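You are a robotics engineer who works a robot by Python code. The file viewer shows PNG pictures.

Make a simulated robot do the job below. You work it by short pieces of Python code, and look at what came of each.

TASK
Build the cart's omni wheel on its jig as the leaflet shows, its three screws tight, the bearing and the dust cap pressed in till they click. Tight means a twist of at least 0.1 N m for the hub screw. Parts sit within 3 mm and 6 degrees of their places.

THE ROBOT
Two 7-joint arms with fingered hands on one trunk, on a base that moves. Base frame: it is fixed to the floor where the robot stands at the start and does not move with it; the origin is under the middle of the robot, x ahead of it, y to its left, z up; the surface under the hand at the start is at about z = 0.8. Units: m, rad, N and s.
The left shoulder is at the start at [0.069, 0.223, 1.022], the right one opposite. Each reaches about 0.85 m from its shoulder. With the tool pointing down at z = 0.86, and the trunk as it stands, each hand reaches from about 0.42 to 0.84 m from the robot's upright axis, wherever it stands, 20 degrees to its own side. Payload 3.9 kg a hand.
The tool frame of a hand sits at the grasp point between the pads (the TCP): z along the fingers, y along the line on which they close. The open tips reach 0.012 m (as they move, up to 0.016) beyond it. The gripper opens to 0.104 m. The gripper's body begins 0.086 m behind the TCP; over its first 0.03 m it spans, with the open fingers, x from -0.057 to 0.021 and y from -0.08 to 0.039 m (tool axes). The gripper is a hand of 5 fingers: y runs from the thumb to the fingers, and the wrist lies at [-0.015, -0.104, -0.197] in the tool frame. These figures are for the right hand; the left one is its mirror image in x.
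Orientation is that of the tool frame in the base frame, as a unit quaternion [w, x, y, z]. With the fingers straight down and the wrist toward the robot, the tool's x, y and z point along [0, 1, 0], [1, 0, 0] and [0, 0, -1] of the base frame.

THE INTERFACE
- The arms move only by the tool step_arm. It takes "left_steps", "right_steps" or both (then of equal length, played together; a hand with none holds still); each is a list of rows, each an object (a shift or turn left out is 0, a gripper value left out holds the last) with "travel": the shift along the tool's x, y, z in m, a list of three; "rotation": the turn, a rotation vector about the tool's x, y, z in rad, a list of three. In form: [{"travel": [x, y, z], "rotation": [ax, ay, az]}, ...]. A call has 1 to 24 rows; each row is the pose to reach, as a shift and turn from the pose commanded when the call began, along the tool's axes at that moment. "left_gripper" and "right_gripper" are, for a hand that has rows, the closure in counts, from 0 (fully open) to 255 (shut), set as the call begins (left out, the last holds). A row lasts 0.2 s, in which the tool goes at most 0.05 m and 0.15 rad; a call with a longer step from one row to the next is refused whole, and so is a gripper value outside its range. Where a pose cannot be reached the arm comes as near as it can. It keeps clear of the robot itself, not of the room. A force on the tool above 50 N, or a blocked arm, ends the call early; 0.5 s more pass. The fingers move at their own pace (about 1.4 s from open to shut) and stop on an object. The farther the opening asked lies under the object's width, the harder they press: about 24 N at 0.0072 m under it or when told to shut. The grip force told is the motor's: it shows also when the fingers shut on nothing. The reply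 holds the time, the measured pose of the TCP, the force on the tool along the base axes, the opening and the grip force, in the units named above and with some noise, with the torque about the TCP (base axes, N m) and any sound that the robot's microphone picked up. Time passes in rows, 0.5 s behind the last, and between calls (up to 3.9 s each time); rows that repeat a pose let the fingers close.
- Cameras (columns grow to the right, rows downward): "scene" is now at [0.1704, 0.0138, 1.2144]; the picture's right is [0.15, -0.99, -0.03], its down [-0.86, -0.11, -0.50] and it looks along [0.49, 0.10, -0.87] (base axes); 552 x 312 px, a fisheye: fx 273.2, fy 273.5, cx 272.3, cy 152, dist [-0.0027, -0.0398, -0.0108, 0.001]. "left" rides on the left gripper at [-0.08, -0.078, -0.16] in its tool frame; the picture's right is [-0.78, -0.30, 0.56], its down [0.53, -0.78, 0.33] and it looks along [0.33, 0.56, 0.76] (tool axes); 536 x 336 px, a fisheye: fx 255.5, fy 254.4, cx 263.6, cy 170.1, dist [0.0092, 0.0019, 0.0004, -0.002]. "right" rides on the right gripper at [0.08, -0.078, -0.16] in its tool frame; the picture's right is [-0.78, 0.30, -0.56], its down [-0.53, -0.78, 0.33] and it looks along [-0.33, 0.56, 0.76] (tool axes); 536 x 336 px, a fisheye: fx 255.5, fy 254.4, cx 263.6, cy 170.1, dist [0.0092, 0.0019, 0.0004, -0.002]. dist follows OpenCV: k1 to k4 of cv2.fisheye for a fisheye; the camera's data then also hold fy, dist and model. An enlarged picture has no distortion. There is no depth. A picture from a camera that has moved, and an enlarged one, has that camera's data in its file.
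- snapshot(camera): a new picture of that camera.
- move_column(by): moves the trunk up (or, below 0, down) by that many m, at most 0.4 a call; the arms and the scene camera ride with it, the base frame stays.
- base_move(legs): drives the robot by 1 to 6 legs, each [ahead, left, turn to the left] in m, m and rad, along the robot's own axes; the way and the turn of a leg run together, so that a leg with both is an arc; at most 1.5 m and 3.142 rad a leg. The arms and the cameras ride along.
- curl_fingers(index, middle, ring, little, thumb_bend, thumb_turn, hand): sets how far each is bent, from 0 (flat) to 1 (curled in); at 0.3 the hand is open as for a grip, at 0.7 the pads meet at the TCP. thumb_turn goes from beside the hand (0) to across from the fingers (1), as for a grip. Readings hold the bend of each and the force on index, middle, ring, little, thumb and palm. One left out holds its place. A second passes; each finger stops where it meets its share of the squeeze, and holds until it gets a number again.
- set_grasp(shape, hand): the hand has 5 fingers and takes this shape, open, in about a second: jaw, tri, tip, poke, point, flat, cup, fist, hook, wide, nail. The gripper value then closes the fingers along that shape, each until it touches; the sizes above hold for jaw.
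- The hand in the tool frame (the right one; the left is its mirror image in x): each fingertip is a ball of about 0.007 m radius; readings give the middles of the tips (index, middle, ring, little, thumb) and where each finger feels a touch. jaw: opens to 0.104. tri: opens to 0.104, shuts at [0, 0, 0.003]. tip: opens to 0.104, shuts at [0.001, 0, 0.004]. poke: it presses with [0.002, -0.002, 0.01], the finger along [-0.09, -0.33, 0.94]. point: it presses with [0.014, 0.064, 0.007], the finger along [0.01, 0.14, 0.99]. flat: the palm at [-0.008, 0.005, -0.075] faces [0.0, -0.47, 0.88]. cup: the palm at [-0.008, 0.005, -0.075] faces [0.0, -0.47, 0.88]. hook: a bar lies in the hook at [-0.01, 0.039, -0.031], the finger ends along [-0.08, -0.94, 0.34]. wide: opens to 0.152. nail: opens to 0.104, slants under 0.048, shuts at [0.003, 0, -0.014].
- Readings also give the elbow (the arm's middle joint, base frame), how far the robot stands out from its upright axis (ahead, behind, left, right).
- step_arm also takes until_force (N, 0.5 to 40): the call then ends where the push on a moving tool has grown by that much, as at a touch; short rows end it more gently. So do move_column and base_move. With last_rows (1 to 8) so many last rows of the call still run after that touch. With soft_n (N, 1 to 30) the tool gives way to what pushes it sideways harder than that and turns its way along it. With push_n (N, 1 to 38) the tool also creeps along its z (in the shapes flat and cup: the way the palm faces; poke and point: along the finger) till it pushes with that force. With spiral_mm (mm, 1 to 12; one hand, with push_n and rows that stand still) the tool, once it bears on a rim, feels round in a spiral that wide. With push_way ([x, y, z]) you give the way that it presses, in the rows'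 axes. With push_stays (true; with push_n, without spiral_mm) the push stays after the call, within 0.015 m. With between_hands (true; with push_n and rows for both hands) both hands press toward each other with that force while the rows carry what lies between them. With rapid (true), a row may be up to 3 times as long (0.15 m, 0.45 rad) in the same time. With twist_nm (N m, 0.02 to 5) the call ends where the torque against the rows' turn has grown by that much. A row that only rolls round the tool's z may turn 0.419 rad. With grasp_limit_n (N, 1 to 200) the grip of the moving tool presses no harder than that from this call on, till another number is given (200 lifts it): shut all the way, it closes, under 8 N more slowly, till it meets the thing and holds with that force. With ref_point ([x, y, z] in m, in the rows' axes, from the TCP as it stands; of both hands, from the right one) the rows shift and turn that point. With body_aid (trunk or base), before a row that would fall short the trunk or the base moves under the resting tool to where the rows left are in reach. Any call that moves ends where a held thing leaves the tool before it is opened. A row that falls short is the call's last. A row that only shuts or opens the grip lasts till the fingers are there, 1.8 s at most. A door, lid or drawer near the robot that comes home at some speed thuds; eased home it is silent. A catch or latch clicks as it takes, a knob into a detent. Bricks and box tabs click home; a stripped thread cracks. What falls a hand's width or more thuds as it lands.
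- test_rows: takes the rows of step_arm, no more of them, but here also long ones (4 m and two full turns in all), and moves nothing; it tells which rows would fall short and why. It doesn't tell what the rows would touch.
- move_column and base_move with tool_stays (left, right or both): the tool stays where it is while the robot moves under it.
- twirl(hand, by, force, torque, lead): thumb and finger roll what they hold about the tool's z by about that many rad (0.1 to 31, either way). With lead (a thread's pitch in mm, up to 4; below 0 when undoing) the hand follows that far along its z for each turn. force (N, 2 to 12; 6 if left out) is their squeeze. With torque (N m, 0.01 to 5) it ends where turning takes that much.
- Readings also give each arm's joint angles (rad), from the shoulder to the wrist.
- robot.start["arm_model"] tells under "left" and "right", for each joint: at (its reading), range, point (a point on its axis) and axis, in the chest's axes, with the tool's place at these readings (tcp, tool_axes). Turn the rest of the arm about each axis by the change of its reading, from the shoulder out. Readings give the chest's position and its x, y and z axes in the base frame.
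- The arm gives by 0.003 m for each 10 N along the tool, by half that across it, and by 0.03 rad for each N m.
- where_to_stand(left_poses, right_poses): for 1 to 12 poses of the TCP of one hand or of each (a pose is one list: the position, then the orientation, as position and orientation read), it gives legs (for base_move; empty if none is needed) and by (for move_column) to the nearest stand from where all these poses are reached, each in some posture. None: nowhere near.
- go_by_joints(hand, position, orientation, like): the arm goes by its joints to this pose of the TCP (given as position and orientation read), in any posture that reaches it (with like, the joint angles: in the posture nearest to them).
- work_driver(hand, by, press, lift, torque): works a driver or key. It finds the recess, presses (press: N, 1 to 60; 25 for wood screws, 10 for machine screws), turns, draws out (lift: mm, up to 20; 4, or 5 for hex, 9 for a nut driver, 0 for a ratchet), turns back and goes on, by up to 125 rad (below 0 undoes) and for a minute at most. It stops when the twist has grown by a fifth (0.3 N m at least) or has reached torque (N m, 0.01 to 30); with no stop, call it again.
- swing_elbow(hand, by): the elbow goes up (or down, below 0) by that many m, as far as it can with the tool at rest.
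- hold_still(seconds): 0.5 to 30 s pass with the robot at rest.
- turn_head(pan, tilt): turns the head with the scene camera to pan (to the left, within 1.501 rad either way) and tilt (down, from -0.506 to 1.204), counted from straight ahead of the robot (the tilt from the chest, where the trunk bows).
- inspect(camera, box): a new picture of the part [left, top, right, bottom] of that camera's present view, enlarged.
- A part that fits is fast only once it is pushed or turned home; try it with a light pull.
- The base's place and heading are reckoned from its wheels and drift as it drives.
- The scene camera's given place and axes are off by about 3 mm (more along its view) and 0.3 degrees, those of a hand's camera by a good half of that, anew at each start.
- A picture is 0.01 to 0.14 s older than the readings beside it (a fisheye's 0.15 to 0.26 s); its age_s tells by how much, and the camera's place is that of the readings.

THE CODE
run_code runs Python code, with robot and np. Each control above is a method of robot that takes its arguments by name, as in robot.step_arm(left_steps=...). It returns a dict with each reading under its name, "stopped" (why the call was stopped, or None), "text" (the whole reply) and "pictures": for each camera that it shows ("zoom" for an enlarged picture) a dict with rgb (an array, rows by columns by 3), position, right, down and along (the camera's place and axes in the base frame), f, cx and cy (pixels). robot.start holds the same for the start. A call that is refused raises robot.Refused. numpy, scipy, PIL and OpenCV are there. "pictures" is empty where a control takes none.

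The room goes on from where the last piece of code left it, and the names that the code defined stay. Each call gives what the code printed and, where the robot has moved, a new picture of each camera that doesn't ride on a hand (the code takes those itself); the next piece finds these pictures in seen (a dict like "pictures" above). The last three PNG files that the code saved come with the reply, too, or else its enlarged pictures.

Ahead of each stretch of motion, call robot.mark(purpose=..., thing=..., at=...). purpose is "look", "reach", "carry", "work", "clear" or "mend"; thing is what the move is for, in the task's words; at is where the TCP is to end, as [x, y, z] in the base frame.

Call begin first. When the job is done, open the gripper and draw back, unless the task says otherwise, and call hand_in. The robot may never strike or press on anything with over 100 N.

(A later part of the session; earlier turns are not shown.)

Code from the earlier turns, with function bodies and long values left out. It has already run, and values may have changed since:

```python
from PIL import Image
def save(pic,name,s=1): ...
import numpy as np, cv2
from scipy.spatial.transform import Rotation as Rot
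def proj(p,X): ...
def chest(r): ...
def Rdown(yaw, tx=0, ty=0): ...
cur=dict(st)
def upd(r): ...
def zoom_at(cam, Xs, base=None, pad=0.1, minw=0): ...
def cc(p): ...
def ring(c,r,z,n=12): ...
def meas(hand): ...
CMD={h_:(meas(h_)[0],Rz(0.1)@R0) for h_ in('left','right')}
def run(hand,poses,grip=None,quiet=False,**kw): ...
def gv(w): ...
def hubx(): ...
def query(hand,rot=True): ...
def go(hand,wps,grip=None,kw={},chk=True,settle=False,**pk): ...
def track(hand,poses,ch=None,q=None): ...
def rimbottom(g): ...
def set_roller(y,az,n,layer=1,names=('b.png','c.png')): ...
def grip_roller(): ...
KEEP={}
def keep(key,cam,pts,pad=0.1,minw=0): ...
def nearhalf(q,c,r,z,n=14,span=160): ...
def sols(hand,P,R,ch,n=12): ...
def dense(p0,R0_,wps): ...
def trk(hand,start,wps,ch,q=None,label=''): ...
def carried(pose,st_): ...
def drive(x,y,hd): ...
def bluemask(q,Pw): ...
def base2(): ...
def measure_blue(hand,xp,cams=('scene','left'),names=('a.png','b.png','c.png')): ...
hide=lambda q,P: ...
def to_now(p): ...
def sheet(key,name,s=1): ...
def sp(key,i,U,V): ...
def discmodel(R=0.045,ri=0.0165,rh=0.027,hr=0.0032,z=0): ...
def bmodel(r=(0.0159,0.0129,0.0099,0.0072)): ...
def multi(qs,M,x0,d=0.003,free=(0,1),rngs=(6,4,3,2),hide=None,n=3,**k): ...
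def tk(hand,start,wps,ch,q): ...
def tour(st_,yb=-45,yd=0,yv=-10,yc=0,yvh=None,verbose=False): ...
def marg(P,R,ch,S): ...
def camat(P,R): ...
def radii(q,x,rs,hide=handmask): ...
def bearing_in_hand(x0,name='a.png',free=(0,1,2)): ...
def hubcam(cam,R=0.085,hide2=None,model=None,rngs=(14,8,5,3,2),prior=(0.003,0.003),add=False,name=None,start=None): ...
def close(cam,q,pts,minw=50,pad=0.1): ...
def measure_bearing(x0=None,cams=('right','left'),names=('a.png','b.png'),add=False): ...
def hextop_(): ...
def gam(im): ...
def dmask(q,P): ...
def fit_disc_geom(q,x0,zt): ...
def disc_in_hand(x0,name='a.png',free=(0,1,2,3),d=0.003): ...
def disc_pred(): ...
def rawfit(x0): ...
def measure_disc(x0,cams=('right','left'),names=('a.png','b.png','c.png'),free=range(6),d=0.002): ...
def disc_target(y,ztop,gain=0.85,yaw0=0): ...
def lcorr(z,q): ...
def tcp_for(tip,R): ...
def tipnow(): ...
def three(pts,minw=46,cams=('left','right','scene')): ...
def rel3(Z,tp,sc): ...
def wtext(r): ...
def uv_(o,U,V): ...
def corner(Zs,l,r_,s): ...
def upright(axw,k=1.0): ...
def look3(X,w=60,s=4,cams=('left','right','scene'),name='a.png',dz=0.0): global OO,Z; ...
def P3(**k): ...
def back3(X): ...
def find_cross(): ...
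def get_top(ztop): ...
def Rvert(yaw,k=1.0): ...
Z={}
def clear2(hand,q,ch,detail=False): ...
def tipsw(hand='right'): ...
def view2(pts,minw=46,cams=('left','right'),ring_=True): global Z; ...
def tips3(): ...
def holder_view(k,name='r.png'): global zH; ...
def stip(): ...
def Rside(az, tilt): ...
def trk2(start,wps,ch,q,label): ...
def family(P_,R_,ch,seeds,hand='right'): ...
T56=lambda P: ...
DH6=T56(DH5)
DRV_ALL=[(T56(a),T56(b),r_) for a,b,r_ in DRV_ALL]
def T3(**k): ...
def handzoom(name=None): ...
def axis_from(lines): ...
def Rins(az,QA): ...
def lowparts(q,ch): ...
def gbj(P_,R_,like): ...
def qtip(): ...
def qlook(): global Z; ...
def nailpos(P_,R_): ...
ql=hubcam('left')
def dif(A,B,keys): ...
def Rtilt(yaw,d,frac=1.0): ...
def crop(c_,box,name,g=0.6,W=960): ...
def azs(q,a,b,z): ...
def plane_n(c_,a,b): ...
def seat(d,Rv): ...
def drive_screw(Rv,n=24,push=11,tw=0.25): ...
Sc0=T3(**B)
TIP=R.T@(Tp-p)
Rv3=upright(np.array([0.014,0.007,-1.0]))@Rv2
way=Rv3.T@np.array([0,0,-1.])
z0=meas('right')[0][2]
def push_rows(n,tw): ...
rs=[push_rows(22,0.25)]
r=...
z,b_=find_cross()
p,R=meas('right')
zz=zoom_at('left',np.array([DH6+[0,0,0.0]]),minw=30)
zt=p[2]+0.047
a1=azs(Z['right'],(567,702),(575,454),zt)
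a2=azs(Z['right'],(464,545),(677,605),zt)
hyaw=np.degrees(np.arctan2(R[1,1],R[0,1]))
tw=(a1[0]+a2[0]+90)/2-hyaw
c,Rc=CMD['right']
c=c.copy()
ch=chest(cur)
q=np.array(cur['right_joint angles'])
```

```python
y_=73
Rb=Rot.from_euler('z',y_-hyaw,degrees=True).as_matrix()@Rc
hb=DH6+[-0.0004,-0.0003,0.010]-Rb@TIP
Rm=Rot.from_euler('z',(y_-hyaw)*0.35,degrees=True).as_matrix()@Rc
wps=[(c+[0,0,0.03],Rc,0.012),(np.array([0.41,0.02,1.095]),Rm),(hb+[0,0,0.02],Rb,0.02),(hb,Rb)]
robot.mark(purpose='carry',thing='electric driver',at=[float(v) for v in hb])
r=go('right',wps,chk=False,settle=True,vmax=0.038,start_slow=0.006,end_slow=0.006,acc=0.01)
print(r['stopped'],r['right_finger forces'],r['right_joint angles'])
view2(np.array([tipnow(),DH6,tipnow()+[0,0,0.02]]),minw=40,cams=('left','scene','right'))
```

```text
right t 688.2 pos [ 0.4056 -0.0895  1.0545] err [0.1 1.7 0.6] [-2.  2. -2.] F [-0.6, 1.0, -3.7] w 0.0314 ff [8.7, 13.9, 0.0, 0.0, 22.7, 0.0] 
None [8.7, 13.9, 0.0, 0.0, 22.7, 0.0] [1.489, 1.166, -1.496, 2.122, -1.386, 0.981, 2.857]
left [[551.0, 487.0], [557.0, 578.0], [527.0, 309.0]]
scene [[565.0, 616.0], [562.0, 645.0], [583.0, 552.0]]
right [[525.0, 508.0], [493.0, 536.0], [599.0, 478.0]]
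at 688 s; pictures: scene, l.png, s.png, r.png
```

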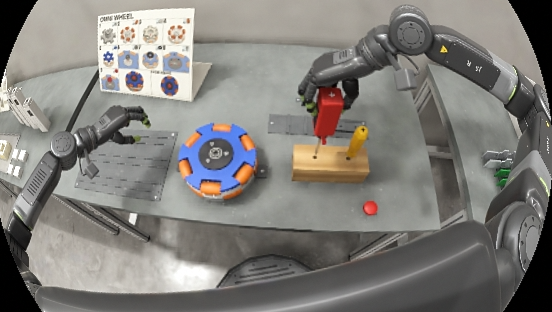

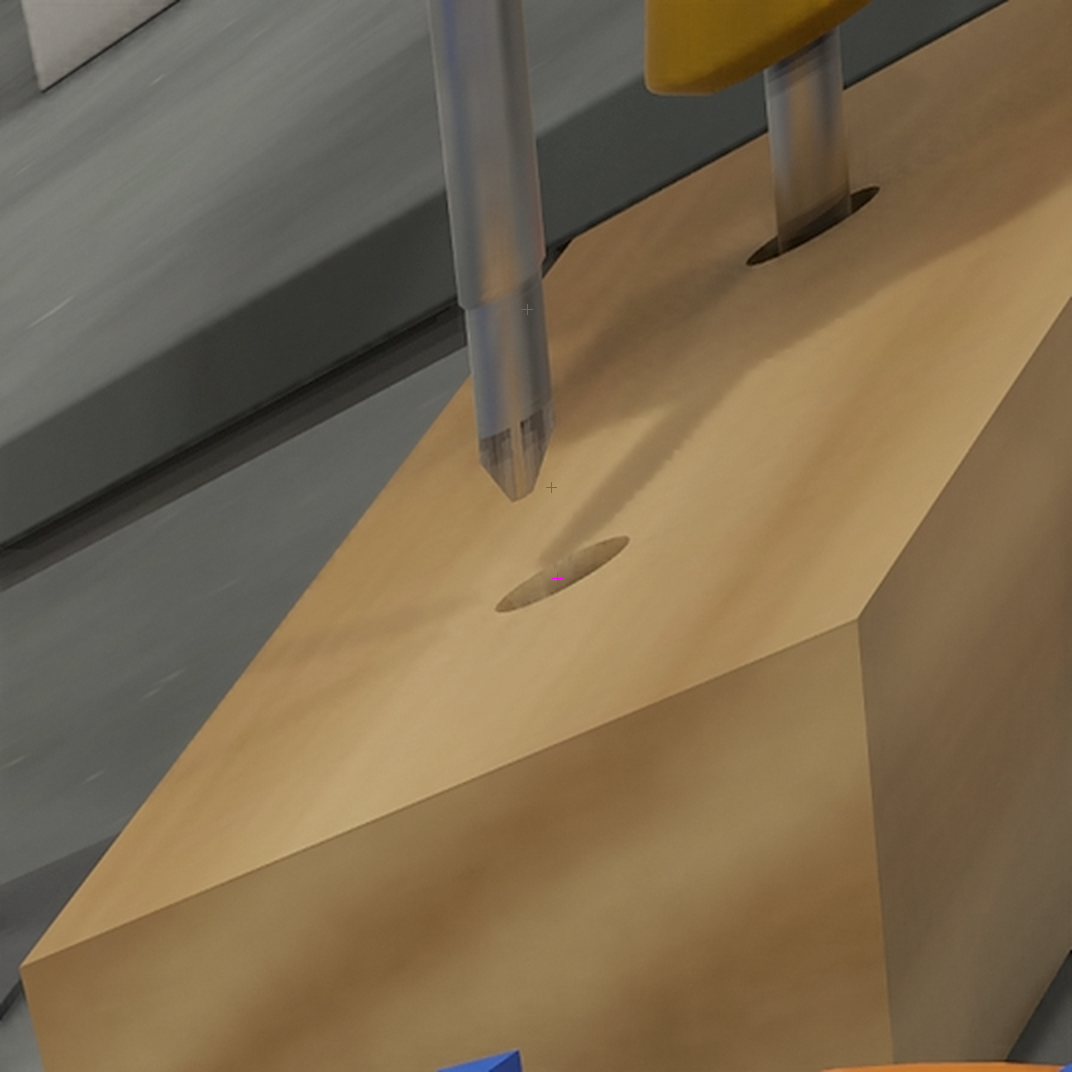

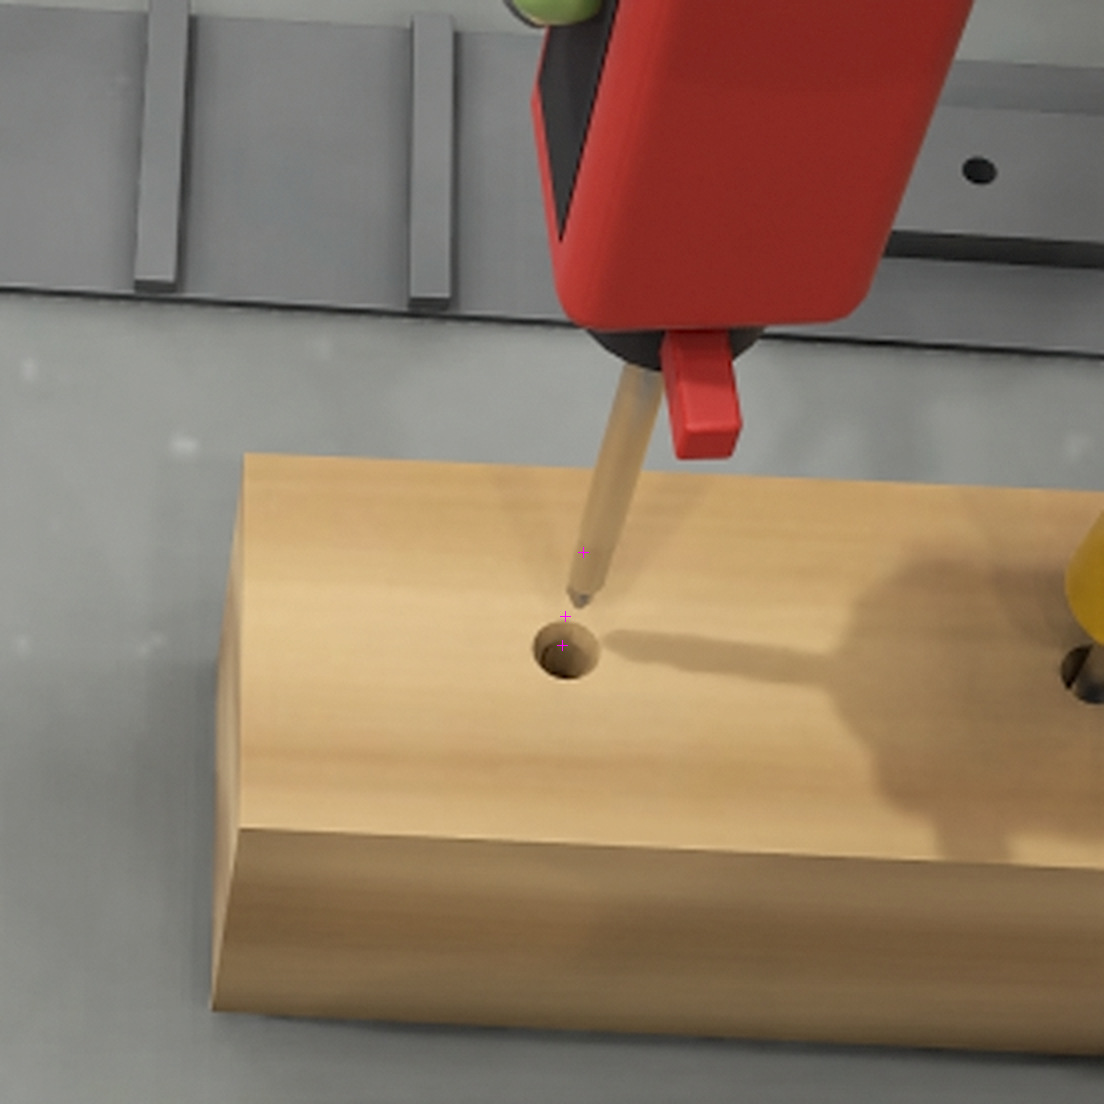

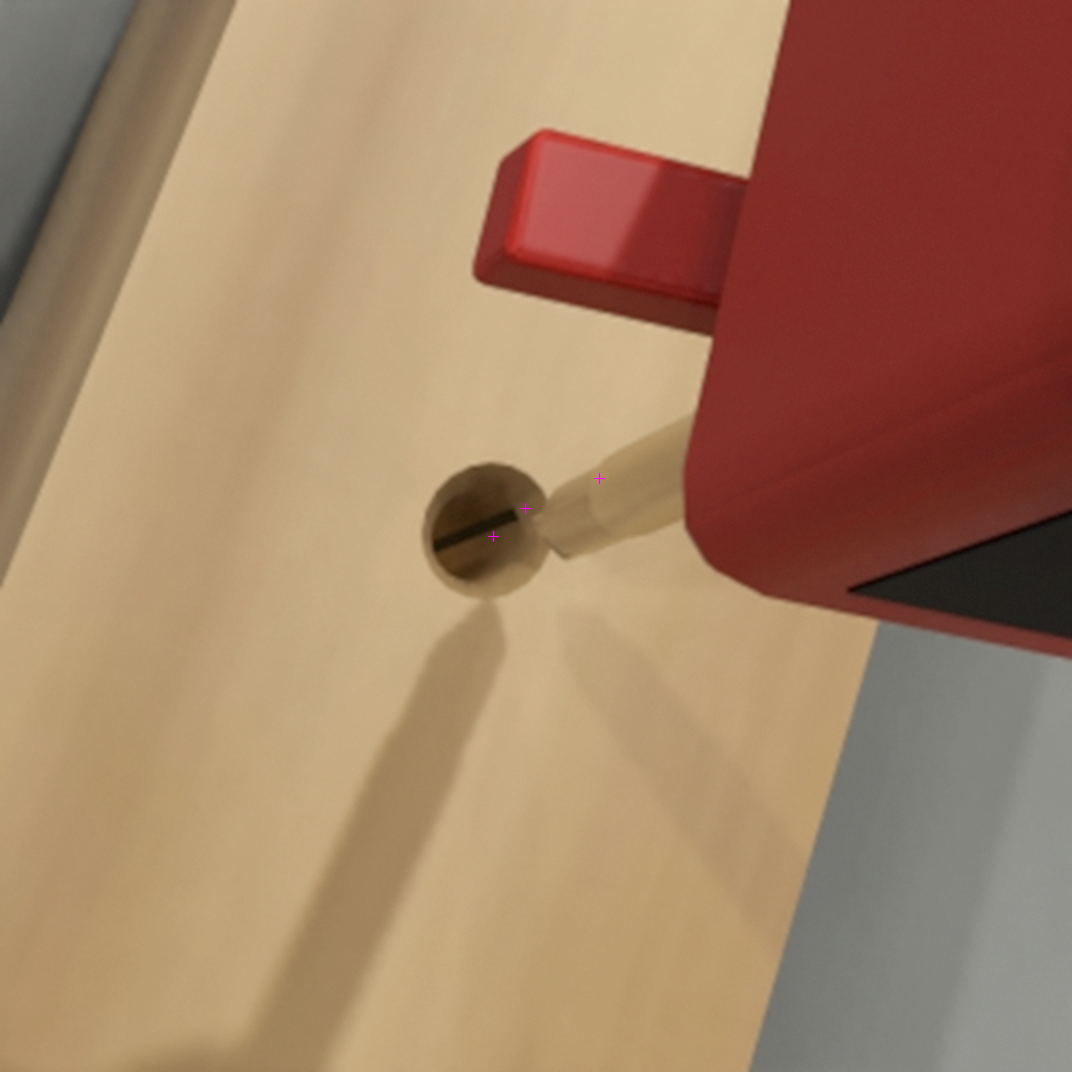

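```python
A=dict(left=(521,499),scene=(580,606),right=(535,540)); B=dict(left=(563,574),scene=(566,650),right=(487,531))
for ks in (('left','right','scene'),('left','right'),('left','scene')): print(ks,np.round(dif(A,B,ks)*1000,1))
d=dif(A,B,('left','right','scene'))
ns=[plane_n('left',(521,499),(476,0)),plane_n('scene',(580,606),(643,372)),plane_n('right',(535,540),(688,460))]
u_,s_,vt=np.linalg.svd(np.array(ns)); ax=vt[-1]*-np.sign(vt[-1][2]); print('axis',np.round(ax,4),np.round(s_,3))
Tp=T3(**A); p,R=meas('right'); TIP=R.T@(Tp-p); print(np.round(TIP*1000,1))
Rb2=upright(ax,0.7)@Rb
tipc=CMD['right'][0]+Rb@TIP
w1=tipc+[d[0],d[1],d[2]+0.002]-Rb2@TIP
robot.mark(purpose='carry',thing='electric driver',at=[float(v) for v in w1-[0,0,0.068]])
r=go('right',[(w1,Rb2,0.003),(w1-[0,0,0.073],Rb2)],chk=False,vmax=0.012,start_slow=0.004,end_slow=0.003,acc=0.004,kw=dict(until_force=3))
print(r['stopped'],r['right_ft_force'],'tip z',tipnow())
z=zoom_at('left',np.array([DH6+[0,0,0.0],DH6+[0,0,0.16]]),pad=0.02); save(z,'l.png',2)
z=zoom_at('scene',np.array([DH6+[0,0,0.0],DH6+[0,0,0.16]]),pad=0.02); save(z,'s.png',2)
```

```text
('left', 'right', 'scene') [ -2.1   1.5 -10.1]
('left', 'right') [ -2.    1.6 -10.1]
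('left', 'scene') [ -2.4   1.3 -10.2]
axis [ 0.0335 -0.0209 -0.9992] [1.239 1.21  0.   ]
[ 0.4054 -0.0952  0.8806] [0.72 0.33 0.6 ]
[-10.   -3.5 173.7]
right t 692.1 pos [ 0.4081 -0.0921  0.9793] err [0. 0. 0.] [-5.  1. -3.] F [0.1, -0.2, -2.6] w 0.0314 ff [8.9, 13.5, 0.0, 0.1, 22.5, 0.0] STOP:stopped in row 10 (right hand): the force on the tool changed by as much as was asked; the commanded pose now lies on the row's line, as far along as 
stopped in row 10 (right hand): the force on the tool changed by as much as was asked; the commanded pose now lies on the row's line, as far along as the tool got [0.1, -0.2, -2.6] tip z [ 0.404  -0.0958  0.8054]
at 692 s; pictures: scene, l.png, s.png
```

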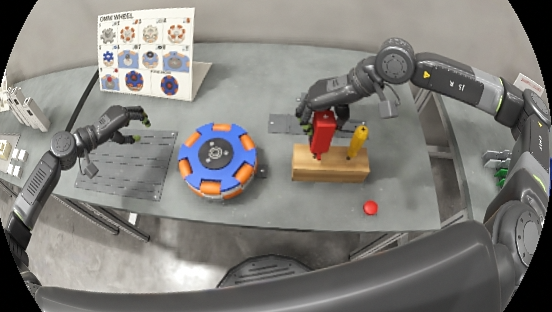

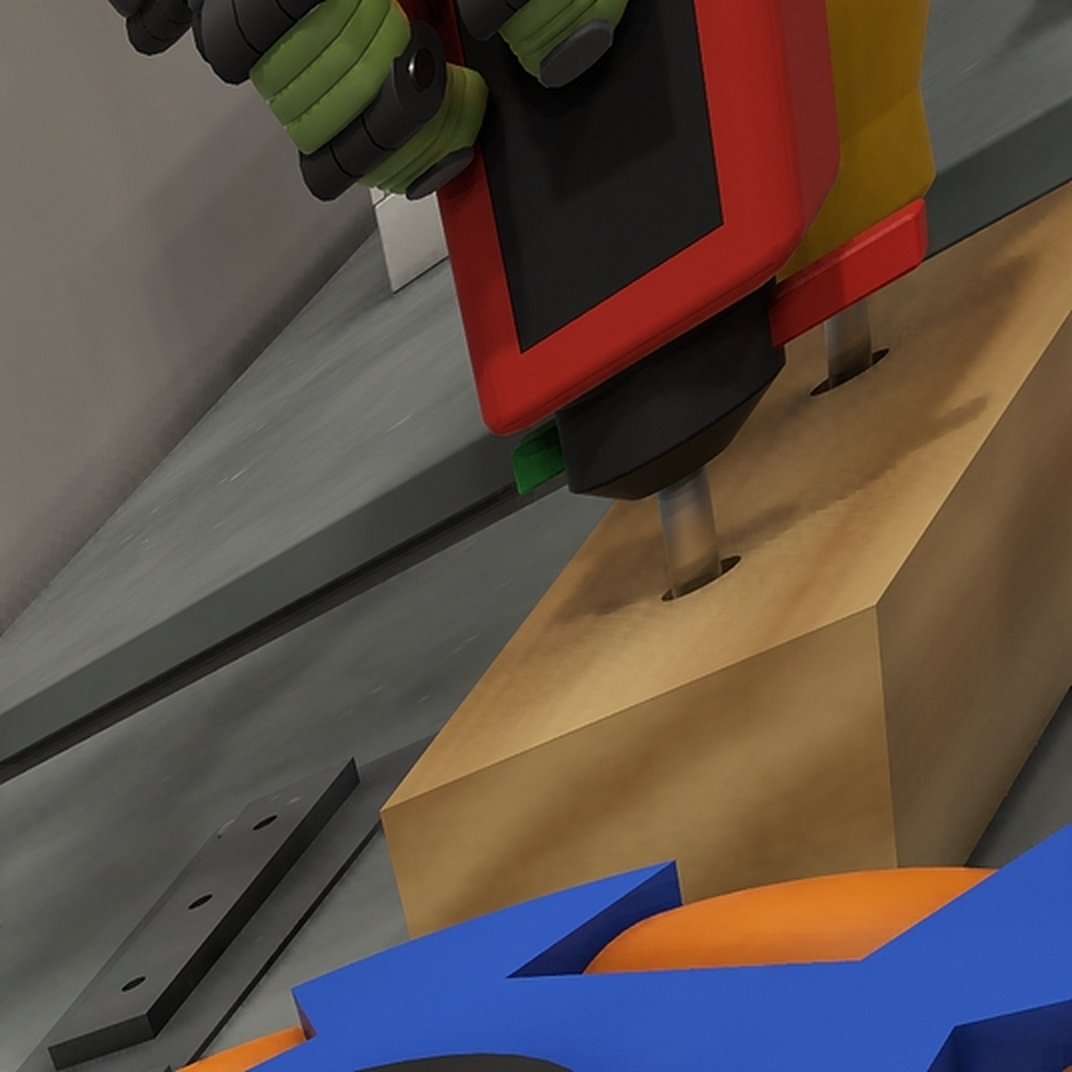

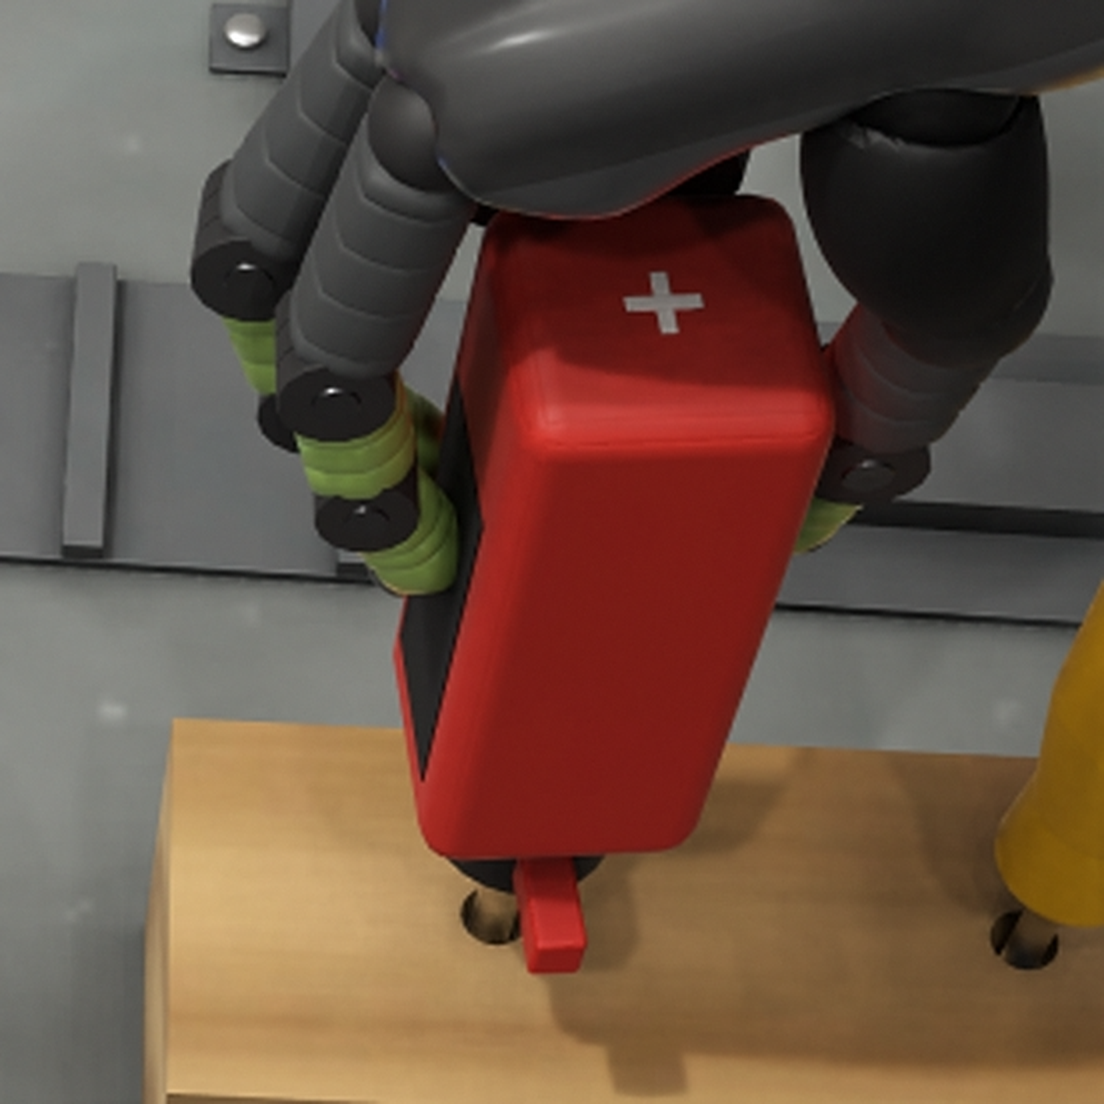

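```python
CMD['right']=query('right'); print(CMD['right'][0])
cp=np.array([0.270,-0.237,0.812])
zc=zoom_at('scene',cp[None],minw=30); save(zc,'a.png',2); 
ims=[]
for k in KEEP['cap']:
    q=to_now(k); uv=proj(q,cp[None])[0]; print(k['cam'],np.round(uv),np.round(q['position'],3))
    u,v=int(uv[0]),int(uv[1]); a=k['rgb'][max(0,v-90):v+90,max(0,u-90):u+90]; 
    ims.append(np.array(Image.fromarray(a).resize((540,540),Image.LANCZOS)))
Image.fromarray(np.hstack(ims)).save('b.png')
z=zoom_at('left',ring(hubx(),0.04,0.89),pad=0.01); save(z,'c.png',2)
```

```text
[ 0.4075 -0.0922  0.9798]
left [244. 220.] [0.288 0.318 1.002]
scene [255. 264.] [0.054 0.097 1.465]
right [287. 568.] [ 0.486 -0.255  1.254]
at 692 s; pictures: scene, a.png, b.png, c.png
```

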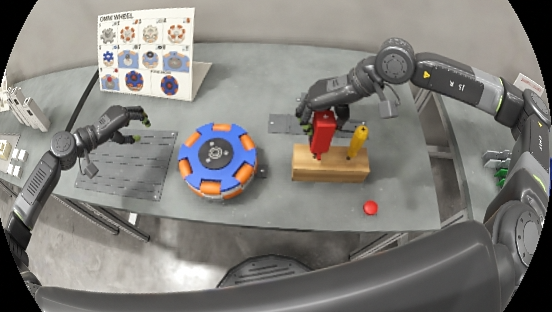

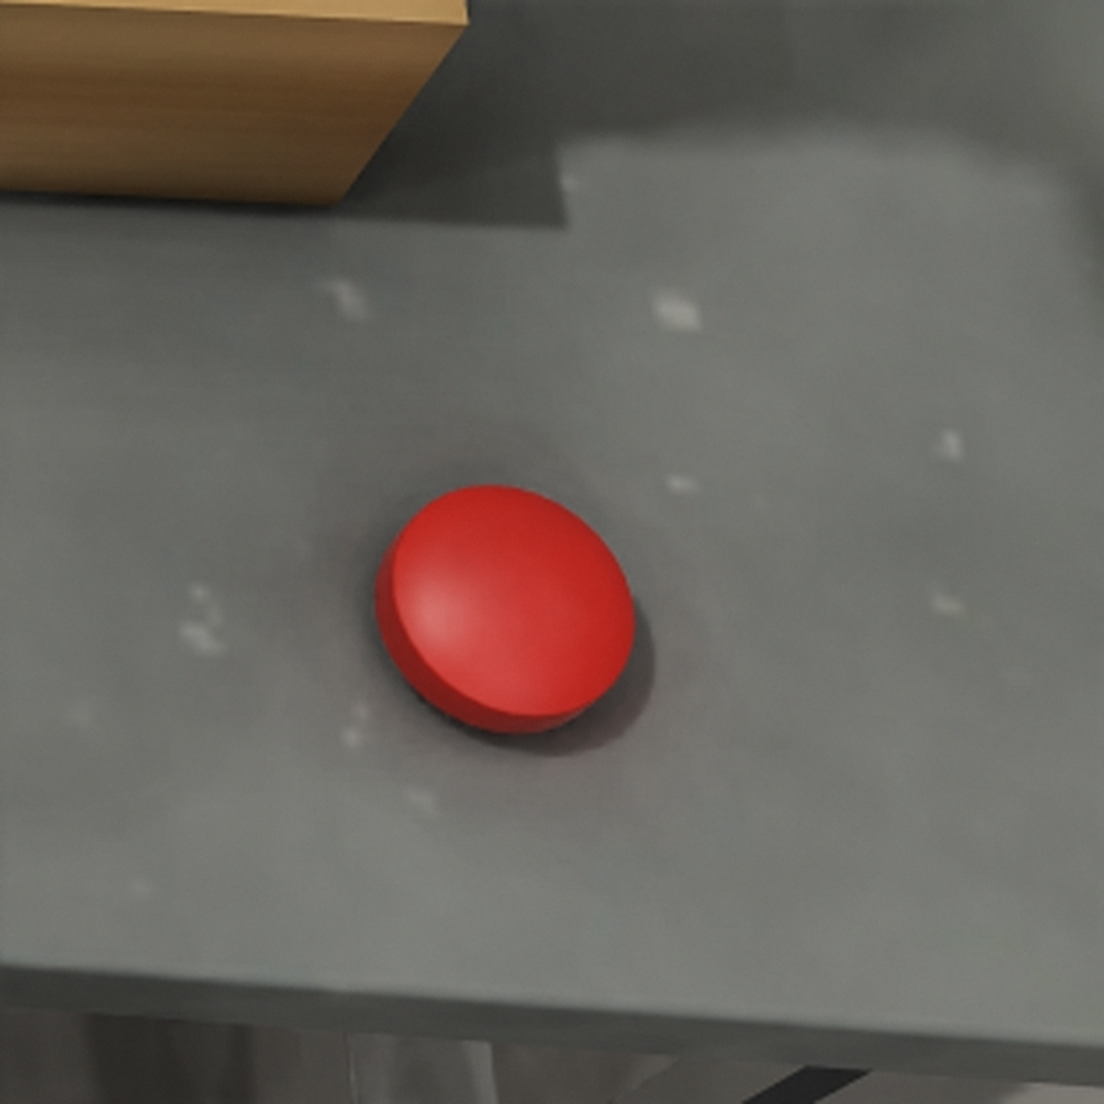

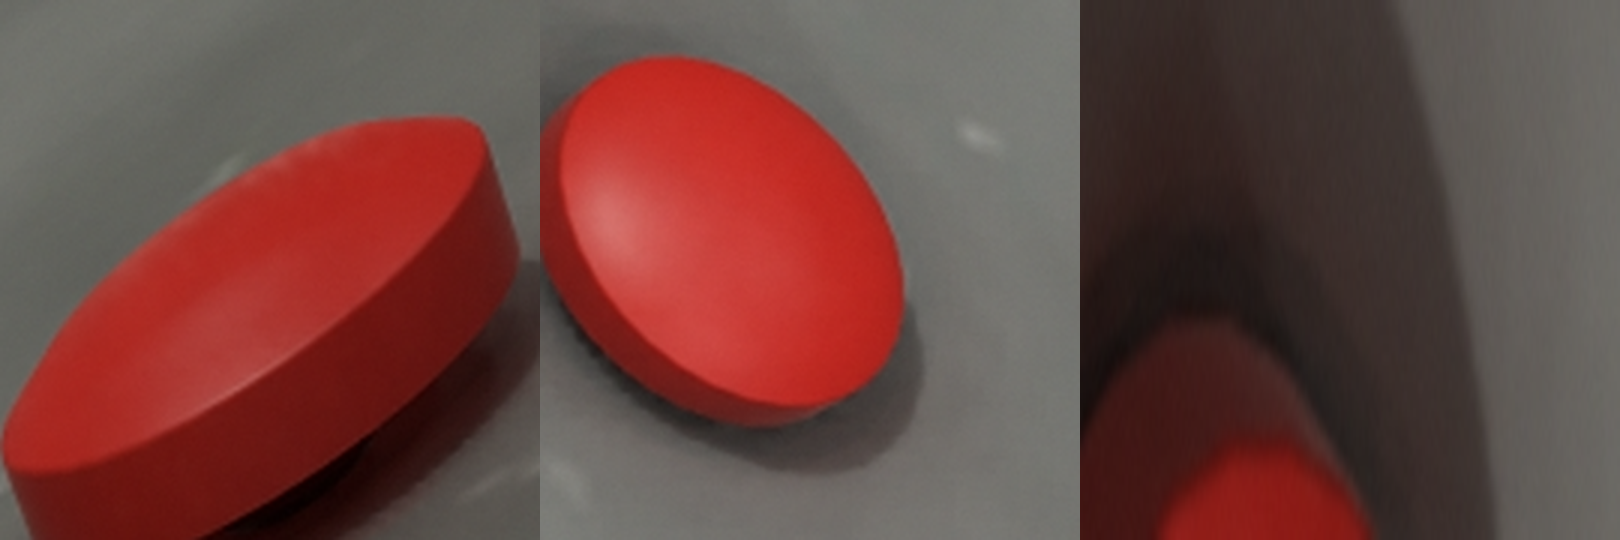

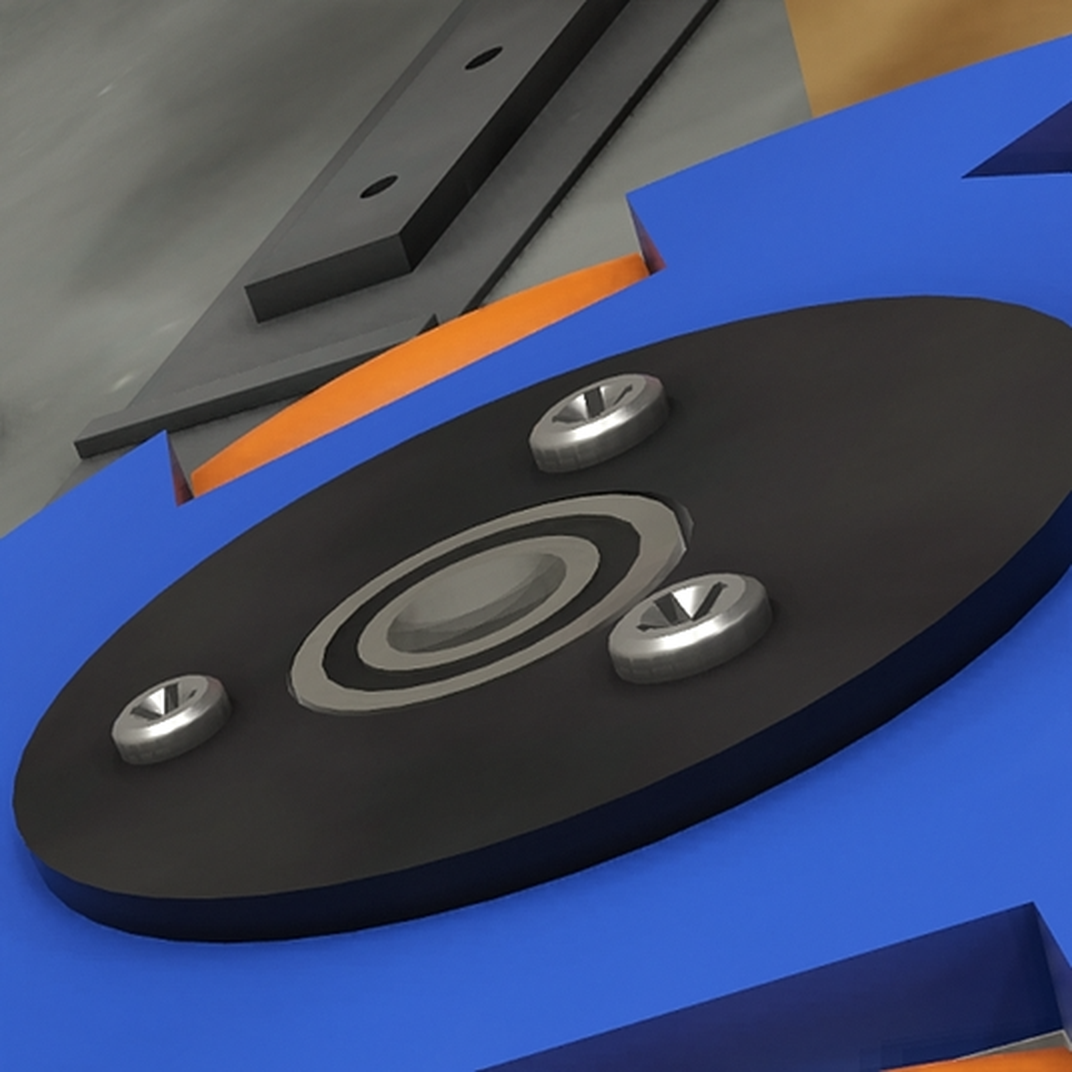

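```python
kl=KEEP['cap'][0]; qL=to_now(kl); qS=cc(zc)
from scipy import ndimage as ndi
from scipy.optimize import least_squares
def redmask(im):
    im=im.astype(float); m=(im[...,0]>1.9*im[...,1])&(im[...,0]>70)|((im[...,0]>150)&(im[...,0]>1.4*im[...,1]))
    m=ndi.binary_fill_holes(m); return m
def contour(im,near):
    m=redmask(im); lab,n=ndi.label(m); k=lab[int(near[1]),int(near[0])]
    cs,_=cv2.findContours((lab==k).astype(np.uint8),cv2.RETR_EXTERNAL,cv2.CHAIN_APPROX_NONE); return max(cs,key=len)[:,0,:].astype(float)
cL=contour(kl['rgb'],proj(qL,cp[None])[0]+[0,10]); cS=contour(zc['rgb'],(255,300))
def capmodel(x):
    cx,cy,r,z0,z1,dh=x; th=np.linspace(0,2*np.pi,72,endpoint=False); P=[]
    for rr,zz in [(r,z0),(r,z1)]+[(r*f,z1+dh*(1-f*f)) for f in (0.9,0.75,0.6,0.4,0.2)]:
        P.append(np.c_[cx+rr*np.cos(th),cy+rr*np.sin(th),np.full(72,zz)])
    return np.vstack(P)
ang=np.linspace(0,2*np.pi,36,endpoint=False); D=np.c_[np.cos(ang),np.sin(ang)]
def res(x):
    P=capmodel(x); return np.r_[(proj(qL,P)@D.T).max(0)-(cL@D.T).max(0)-0.5,(proj(qS,P)@D.T).max(0)-(cS@D.T).max(0)-0.5]
s=least_squares(res,[0.27,-0.237,0.02,0.808,0.816,0.003],x_scale=0.001); print(np.round(s.x,4),np.round(np.sqrt((s.fun**2).mean()),2))
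CAP=s.x
u,v=proj(qL,np.array([[CAP[0],CAP[1],0.808]]))[0].astype(int)
a=kl['rgb'][v-110:v+110,u-110:u+110]; a=(255*(a/255.)**0.5).astype(np.uint8); a=np.array(Image.fromarray(a).resize((1100,1100),Image.LANCZOS))
th=np.linspace(0,2*np.pi,60)
for zz,rr in ((0.8008,0.0073),):
    for uu,vv in proj(qL,np.c_[CAP[0]+rr*np.cos(th),CAP[1]+rr*np.sin(th),np.full(60,zz)]): cv2.circle(a,(int((uu-u+110.5)*5),int((vv-v+110.5)*5)),1,(0,255,255),-1)
save(a,'a.png')
```

```text
[ 0.2724 -0.2273  0.0188  0.8056  0.8155  0.003 ] 4.02
at 692 s; pictures: a.png
```

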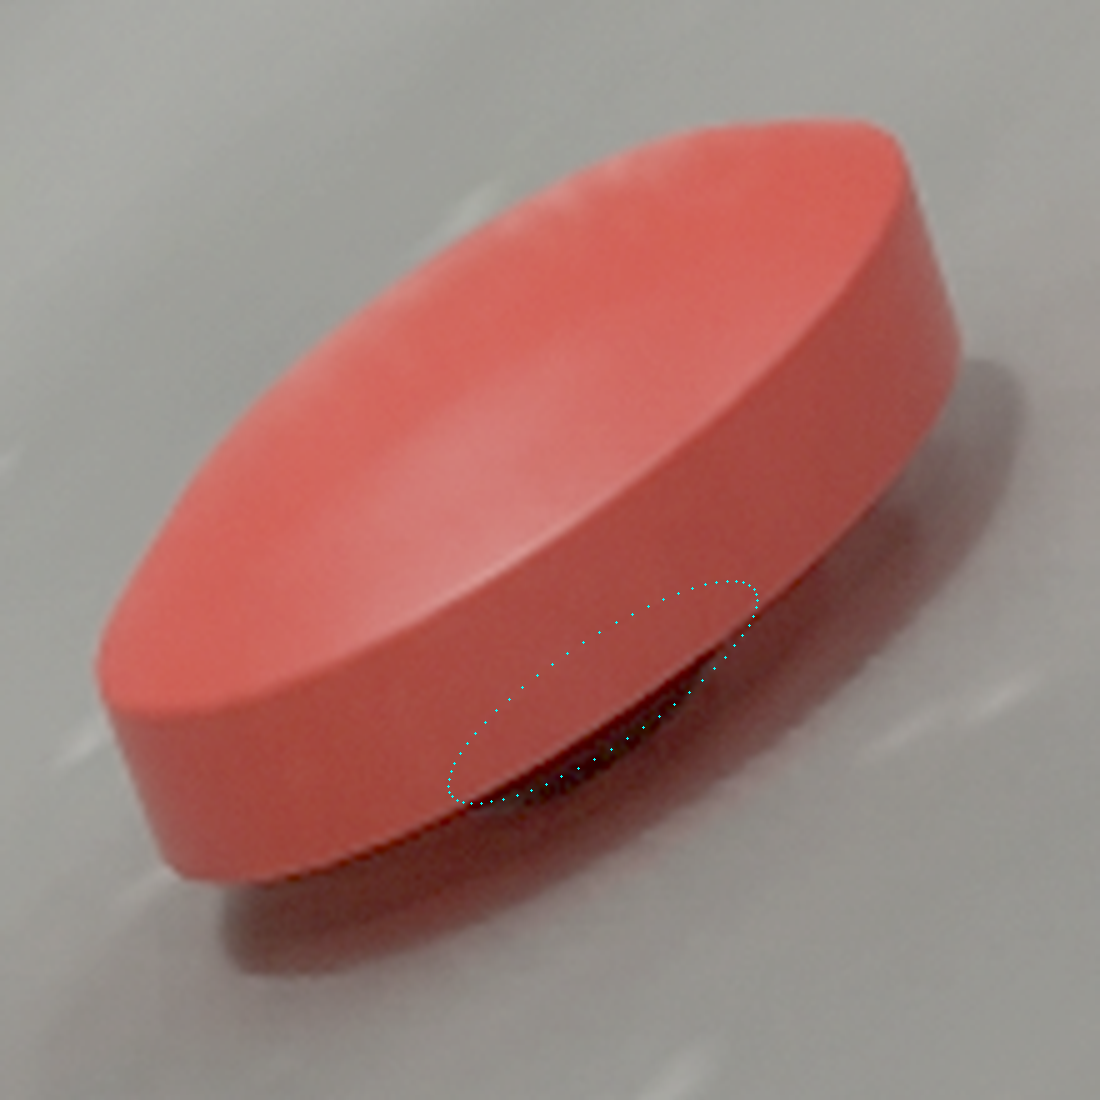

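```python
def res(y):
    x=y[:6]; P=capmodel(x); return np.r_[(proj(qL,P)@D.T).max(0)-((cL+y[6:8])@D.T).max(0)-0.5,(proj(qS,P)@D.T).max(0)-(cS@D.T).max(0)-0.5,(x[3]-0.8065)*2000]
s=least_squares(res,np.r_[CAP,0,0],x_scale=[0.001]*6+[1,1]); print(np.round(s.x,4),np.round(np.sqrt((s.fun**2).mean()),2))
CAP=s.x[:6]
DRV=DRV_ALL
c,Rc=CMD['right']; ch=chest(cur); q0=np.array(cur['right_joint angles'])
print(ch[0],cur['stands out'],cur['trunk travel left (down, up)'])
gcap=np.array([CAP[0],CAP[1],0.8135])
for yaw in (45,60,75,90,110,130):
    Ry=Rdown(yaw)
    wps=[(c+[0,0,0.075],Rc,0.02),(np.array([0.30,-0.2,1.06]),Rdown((yaw+73)/2)),(gcap+[0,0,0.08],Ry),(gcap,Ry)]
    out=track('right',dense(c,Rc,wps),ch,q0); n=len(out)
    cl=[clear2('right',o[0],ch,True) for o in out[n//4:]]
    print(yaw,'err %.4f marg %.2f'%(max(o[1] for o in out),min(o[2] for o in out)),min(cl),cl[-1],np.round(out[-1][0],2),np.round(out[-1][4],2))
```

```text
[ 0.2704 -0.2265  0.0188  0.8058  0.8156 -0.0161 13.2942 -4.9939] 1.26
[-0.002   0.0554  1.2574] [0.542, 0.317, 0.576, 0.579] [-0.371, 0.02]
45 err 0.0344 marg 0.05 (np.float64(0.02384903426750391), 'fing') (np.float64(0.07327608114573456), 'fing') [ 1.53  1.62 -2.52  2.12 -1.98  0.1   2.95] [ 0.08 -0.49  1.24]
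60 err 0.0000 marg 0.07 (np.float64(0.023829473820234173), 'fing') (np.float64(0.062122164211644806), 'fing') [ 1.11  1.52 -2.11  2.12 -2.06  0.15  2.88] [ 0.11 -0.49  1.23]
75 err 0.0000 marg 0.13 (np.float64(0.02380991928636633), 'fing') (np.float64(0.06020912159097033), 'fing') [ 1.1   1.49 -2.04  2.06 -1.29  0.31  1.95] [ 0.12 -0.49  1.23]
90 err 0.0000 marg 0.17 (np.float64(0.023790328811416014), 'fing') (np.float64(0.05873901992920427), 'palm') [ 1.09  1.44 -1.96  1.99 -1.15  0.51  1.65] [ 0.13 -0.48  1.22]
110 err 0.0000 marg 0.20 (np.float64(0.023764079358207454), 'fing') (np.float64(0.05034890920106251), 'palm') [ 1.06  1.36 -1.87  1.92 -1.15  0.77  1.43] [ 0.15 -0.47  1.21]
130 err 0.0000 marg 0.20 (np.float64(0.01604859691707985), 'fing') (np.float64(0.04131841907882369), 'palm') [ 1.05  1.27 -1.81  1.87 -1.22  1.    1.26] [ 0.18 -0.46  1.2 ]
at 692 s; pictures: none, as the robot has not moved
```

```python
R100=Rdown(100)
gcap=np.array([0.2712,-0.2268,0.8155])
hovc=gcap+[0,0,0.035]
wps=[(c+[0,0,0.078],Rc,0.02),(np.array([0.29,-0.2,1.065]),Rdown(86),0.04),(hovc+[0,0,0.06],R100),(hovc,R100)]
out=track('right',dense(c,Rc,wps),ch,q0); n=len(out); print(min(clear2('right',o[0],ch,True) for o in out[n//3:]),min(o[2] for o in out))
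robot.mark(purpose='clear',thing='electric driver',at=[float(v) for v in c+[0,0,0.078]])
r=upd(robot.step_arm(right_steps=[{}],right_gripper=gv(0.066))); print(r['right_grip_width'],r['right_finger forces'],r.get('heard'))
robot.mark(purpose='reach',thing='dust cap',at=[float(v) for v in hovc])
r=go('right',wps,chk=True,vmax=0.04,start_slow=0.008,end_slow=0.008,acc=0.011)
print(r['stopped'],r['right_joint angles'],r.get('heard'))
r=upd(robot.set_grasp(shape='tip',hand='right')); print(r['right_grip_width'],r['right_fingertips'])
view2(np.vstack([tipsw(),gcap]),minw=46,cams=('right','scene'))
```

```text
(np.float64(0.04049532574798258), 'fing') 0.17487398262082632
0.0648 [0.1, 0.0, 0.0, 0.0, 0.0, 0.0] None
right t 698.2 pos [ 0.2724 -0.2277  0.8513] err [ 1.2 -0.9  0.8] [2. 0. 2.] F [-0.7, 0.2, -0.2] w 0.0648 ff [0.0, 0.1, 0.0, 0.0, 0.1, 0.1] 
None [1.035, 1.485, -1.768, 2.042, -1.175, 0.737, 1.607] None
0.0899 [[0.0004, 0.0578, 0.0026], [-0.0088, -0.0025, -0.0414], [-0.025, -0.0072, -0.055], [-0.0357, -0.0084, -0.061], [0.0001, -0.059, 0.0009]]
right [[687.0, 41.0], [372.0, 966.0], [415.0, 462.0]]
scene [[211.0, 688.0], [904.0, 472.0], [482.0, 659.0]]
at 702 s; pictures: scene, r.png, s.png
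```

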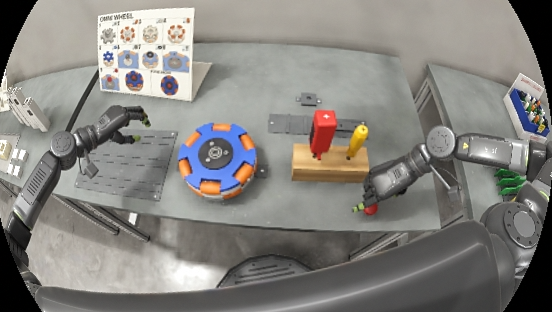

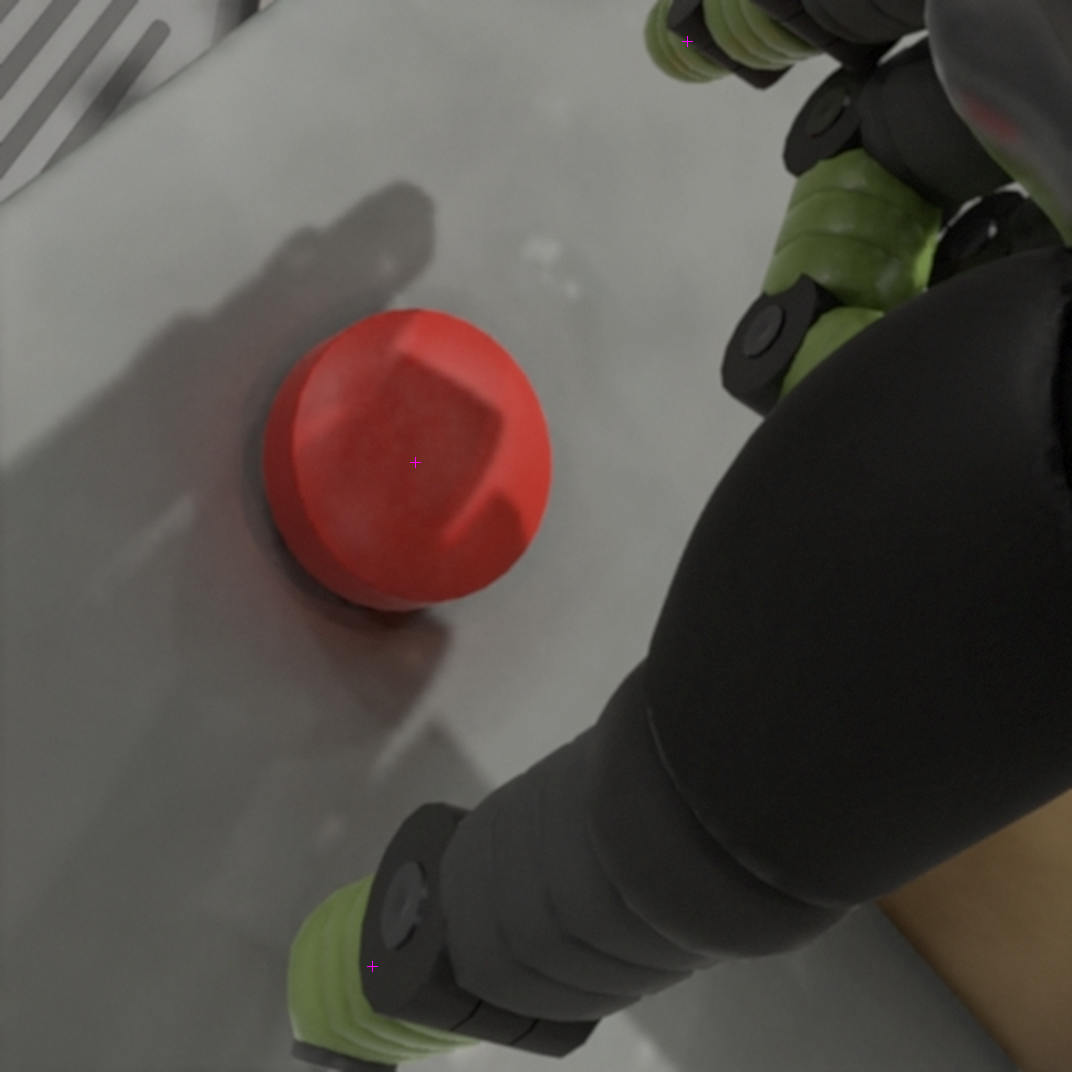

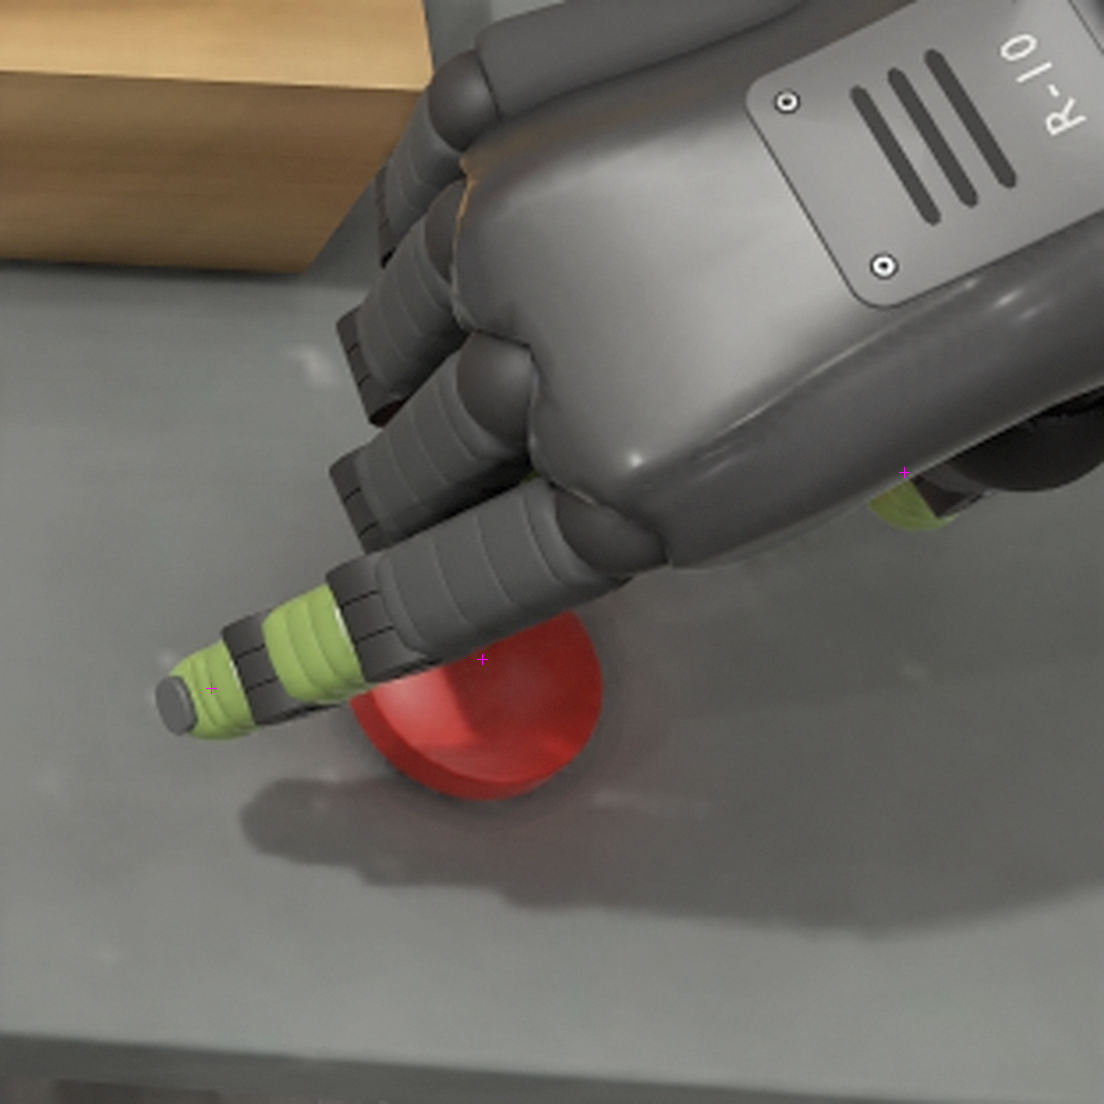

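```python
qR=Z['right']; cR=contour(qR['rgb'],(205,228))
def res(y):
    x=np.r_[y[:5],0.002]; P=capmodel(x); return np.r_[(proj(qR,P)@D.T).max(0)-(cR@D.T).max(0)-0.5,(proj(qS,P)@D.T).max(0)-(cS@D.T).max(0)-0.5]
s=least_squares(res,CAP[:5],x_scale=0.001); print(np.round(s.x,4),np.round(np.sqrt((s.fun**2).mean()),2))
def res2(y):
    x=np.r_[y[:3],0.8058,y[3],0.002]; P=capmodel(x); return (proj(qR,P)@D.T).max(0)-(cR@D.T).max(0)-0.5
s2=least_squares(res2,[0.271,-0.227,0.019,0.8155],x_scale=0.001); print(np.round(s2.x,4),np.round(np.sqrt((s2.fun**2).mean()),2))
p,R=meas('right'); print(p,CMD['right'][0],np.round(R.T@(np.array([s2.x[0],s2.x[1],s2.x[3]])-p)*1000,1))
```

```text
[ 0.2702 -0.2251  0.019   0.8107  0.8179] 2.51
[ 0.2725 -0.2226  0.0194  0.8123] 2.32
[ 0.2724 -0.2275  0.8513] [ 0.2712 -0.2268  0.8505] [-0.9  4.8 39. ]
at 702 s; pictures: none, as the robot has not moved
```

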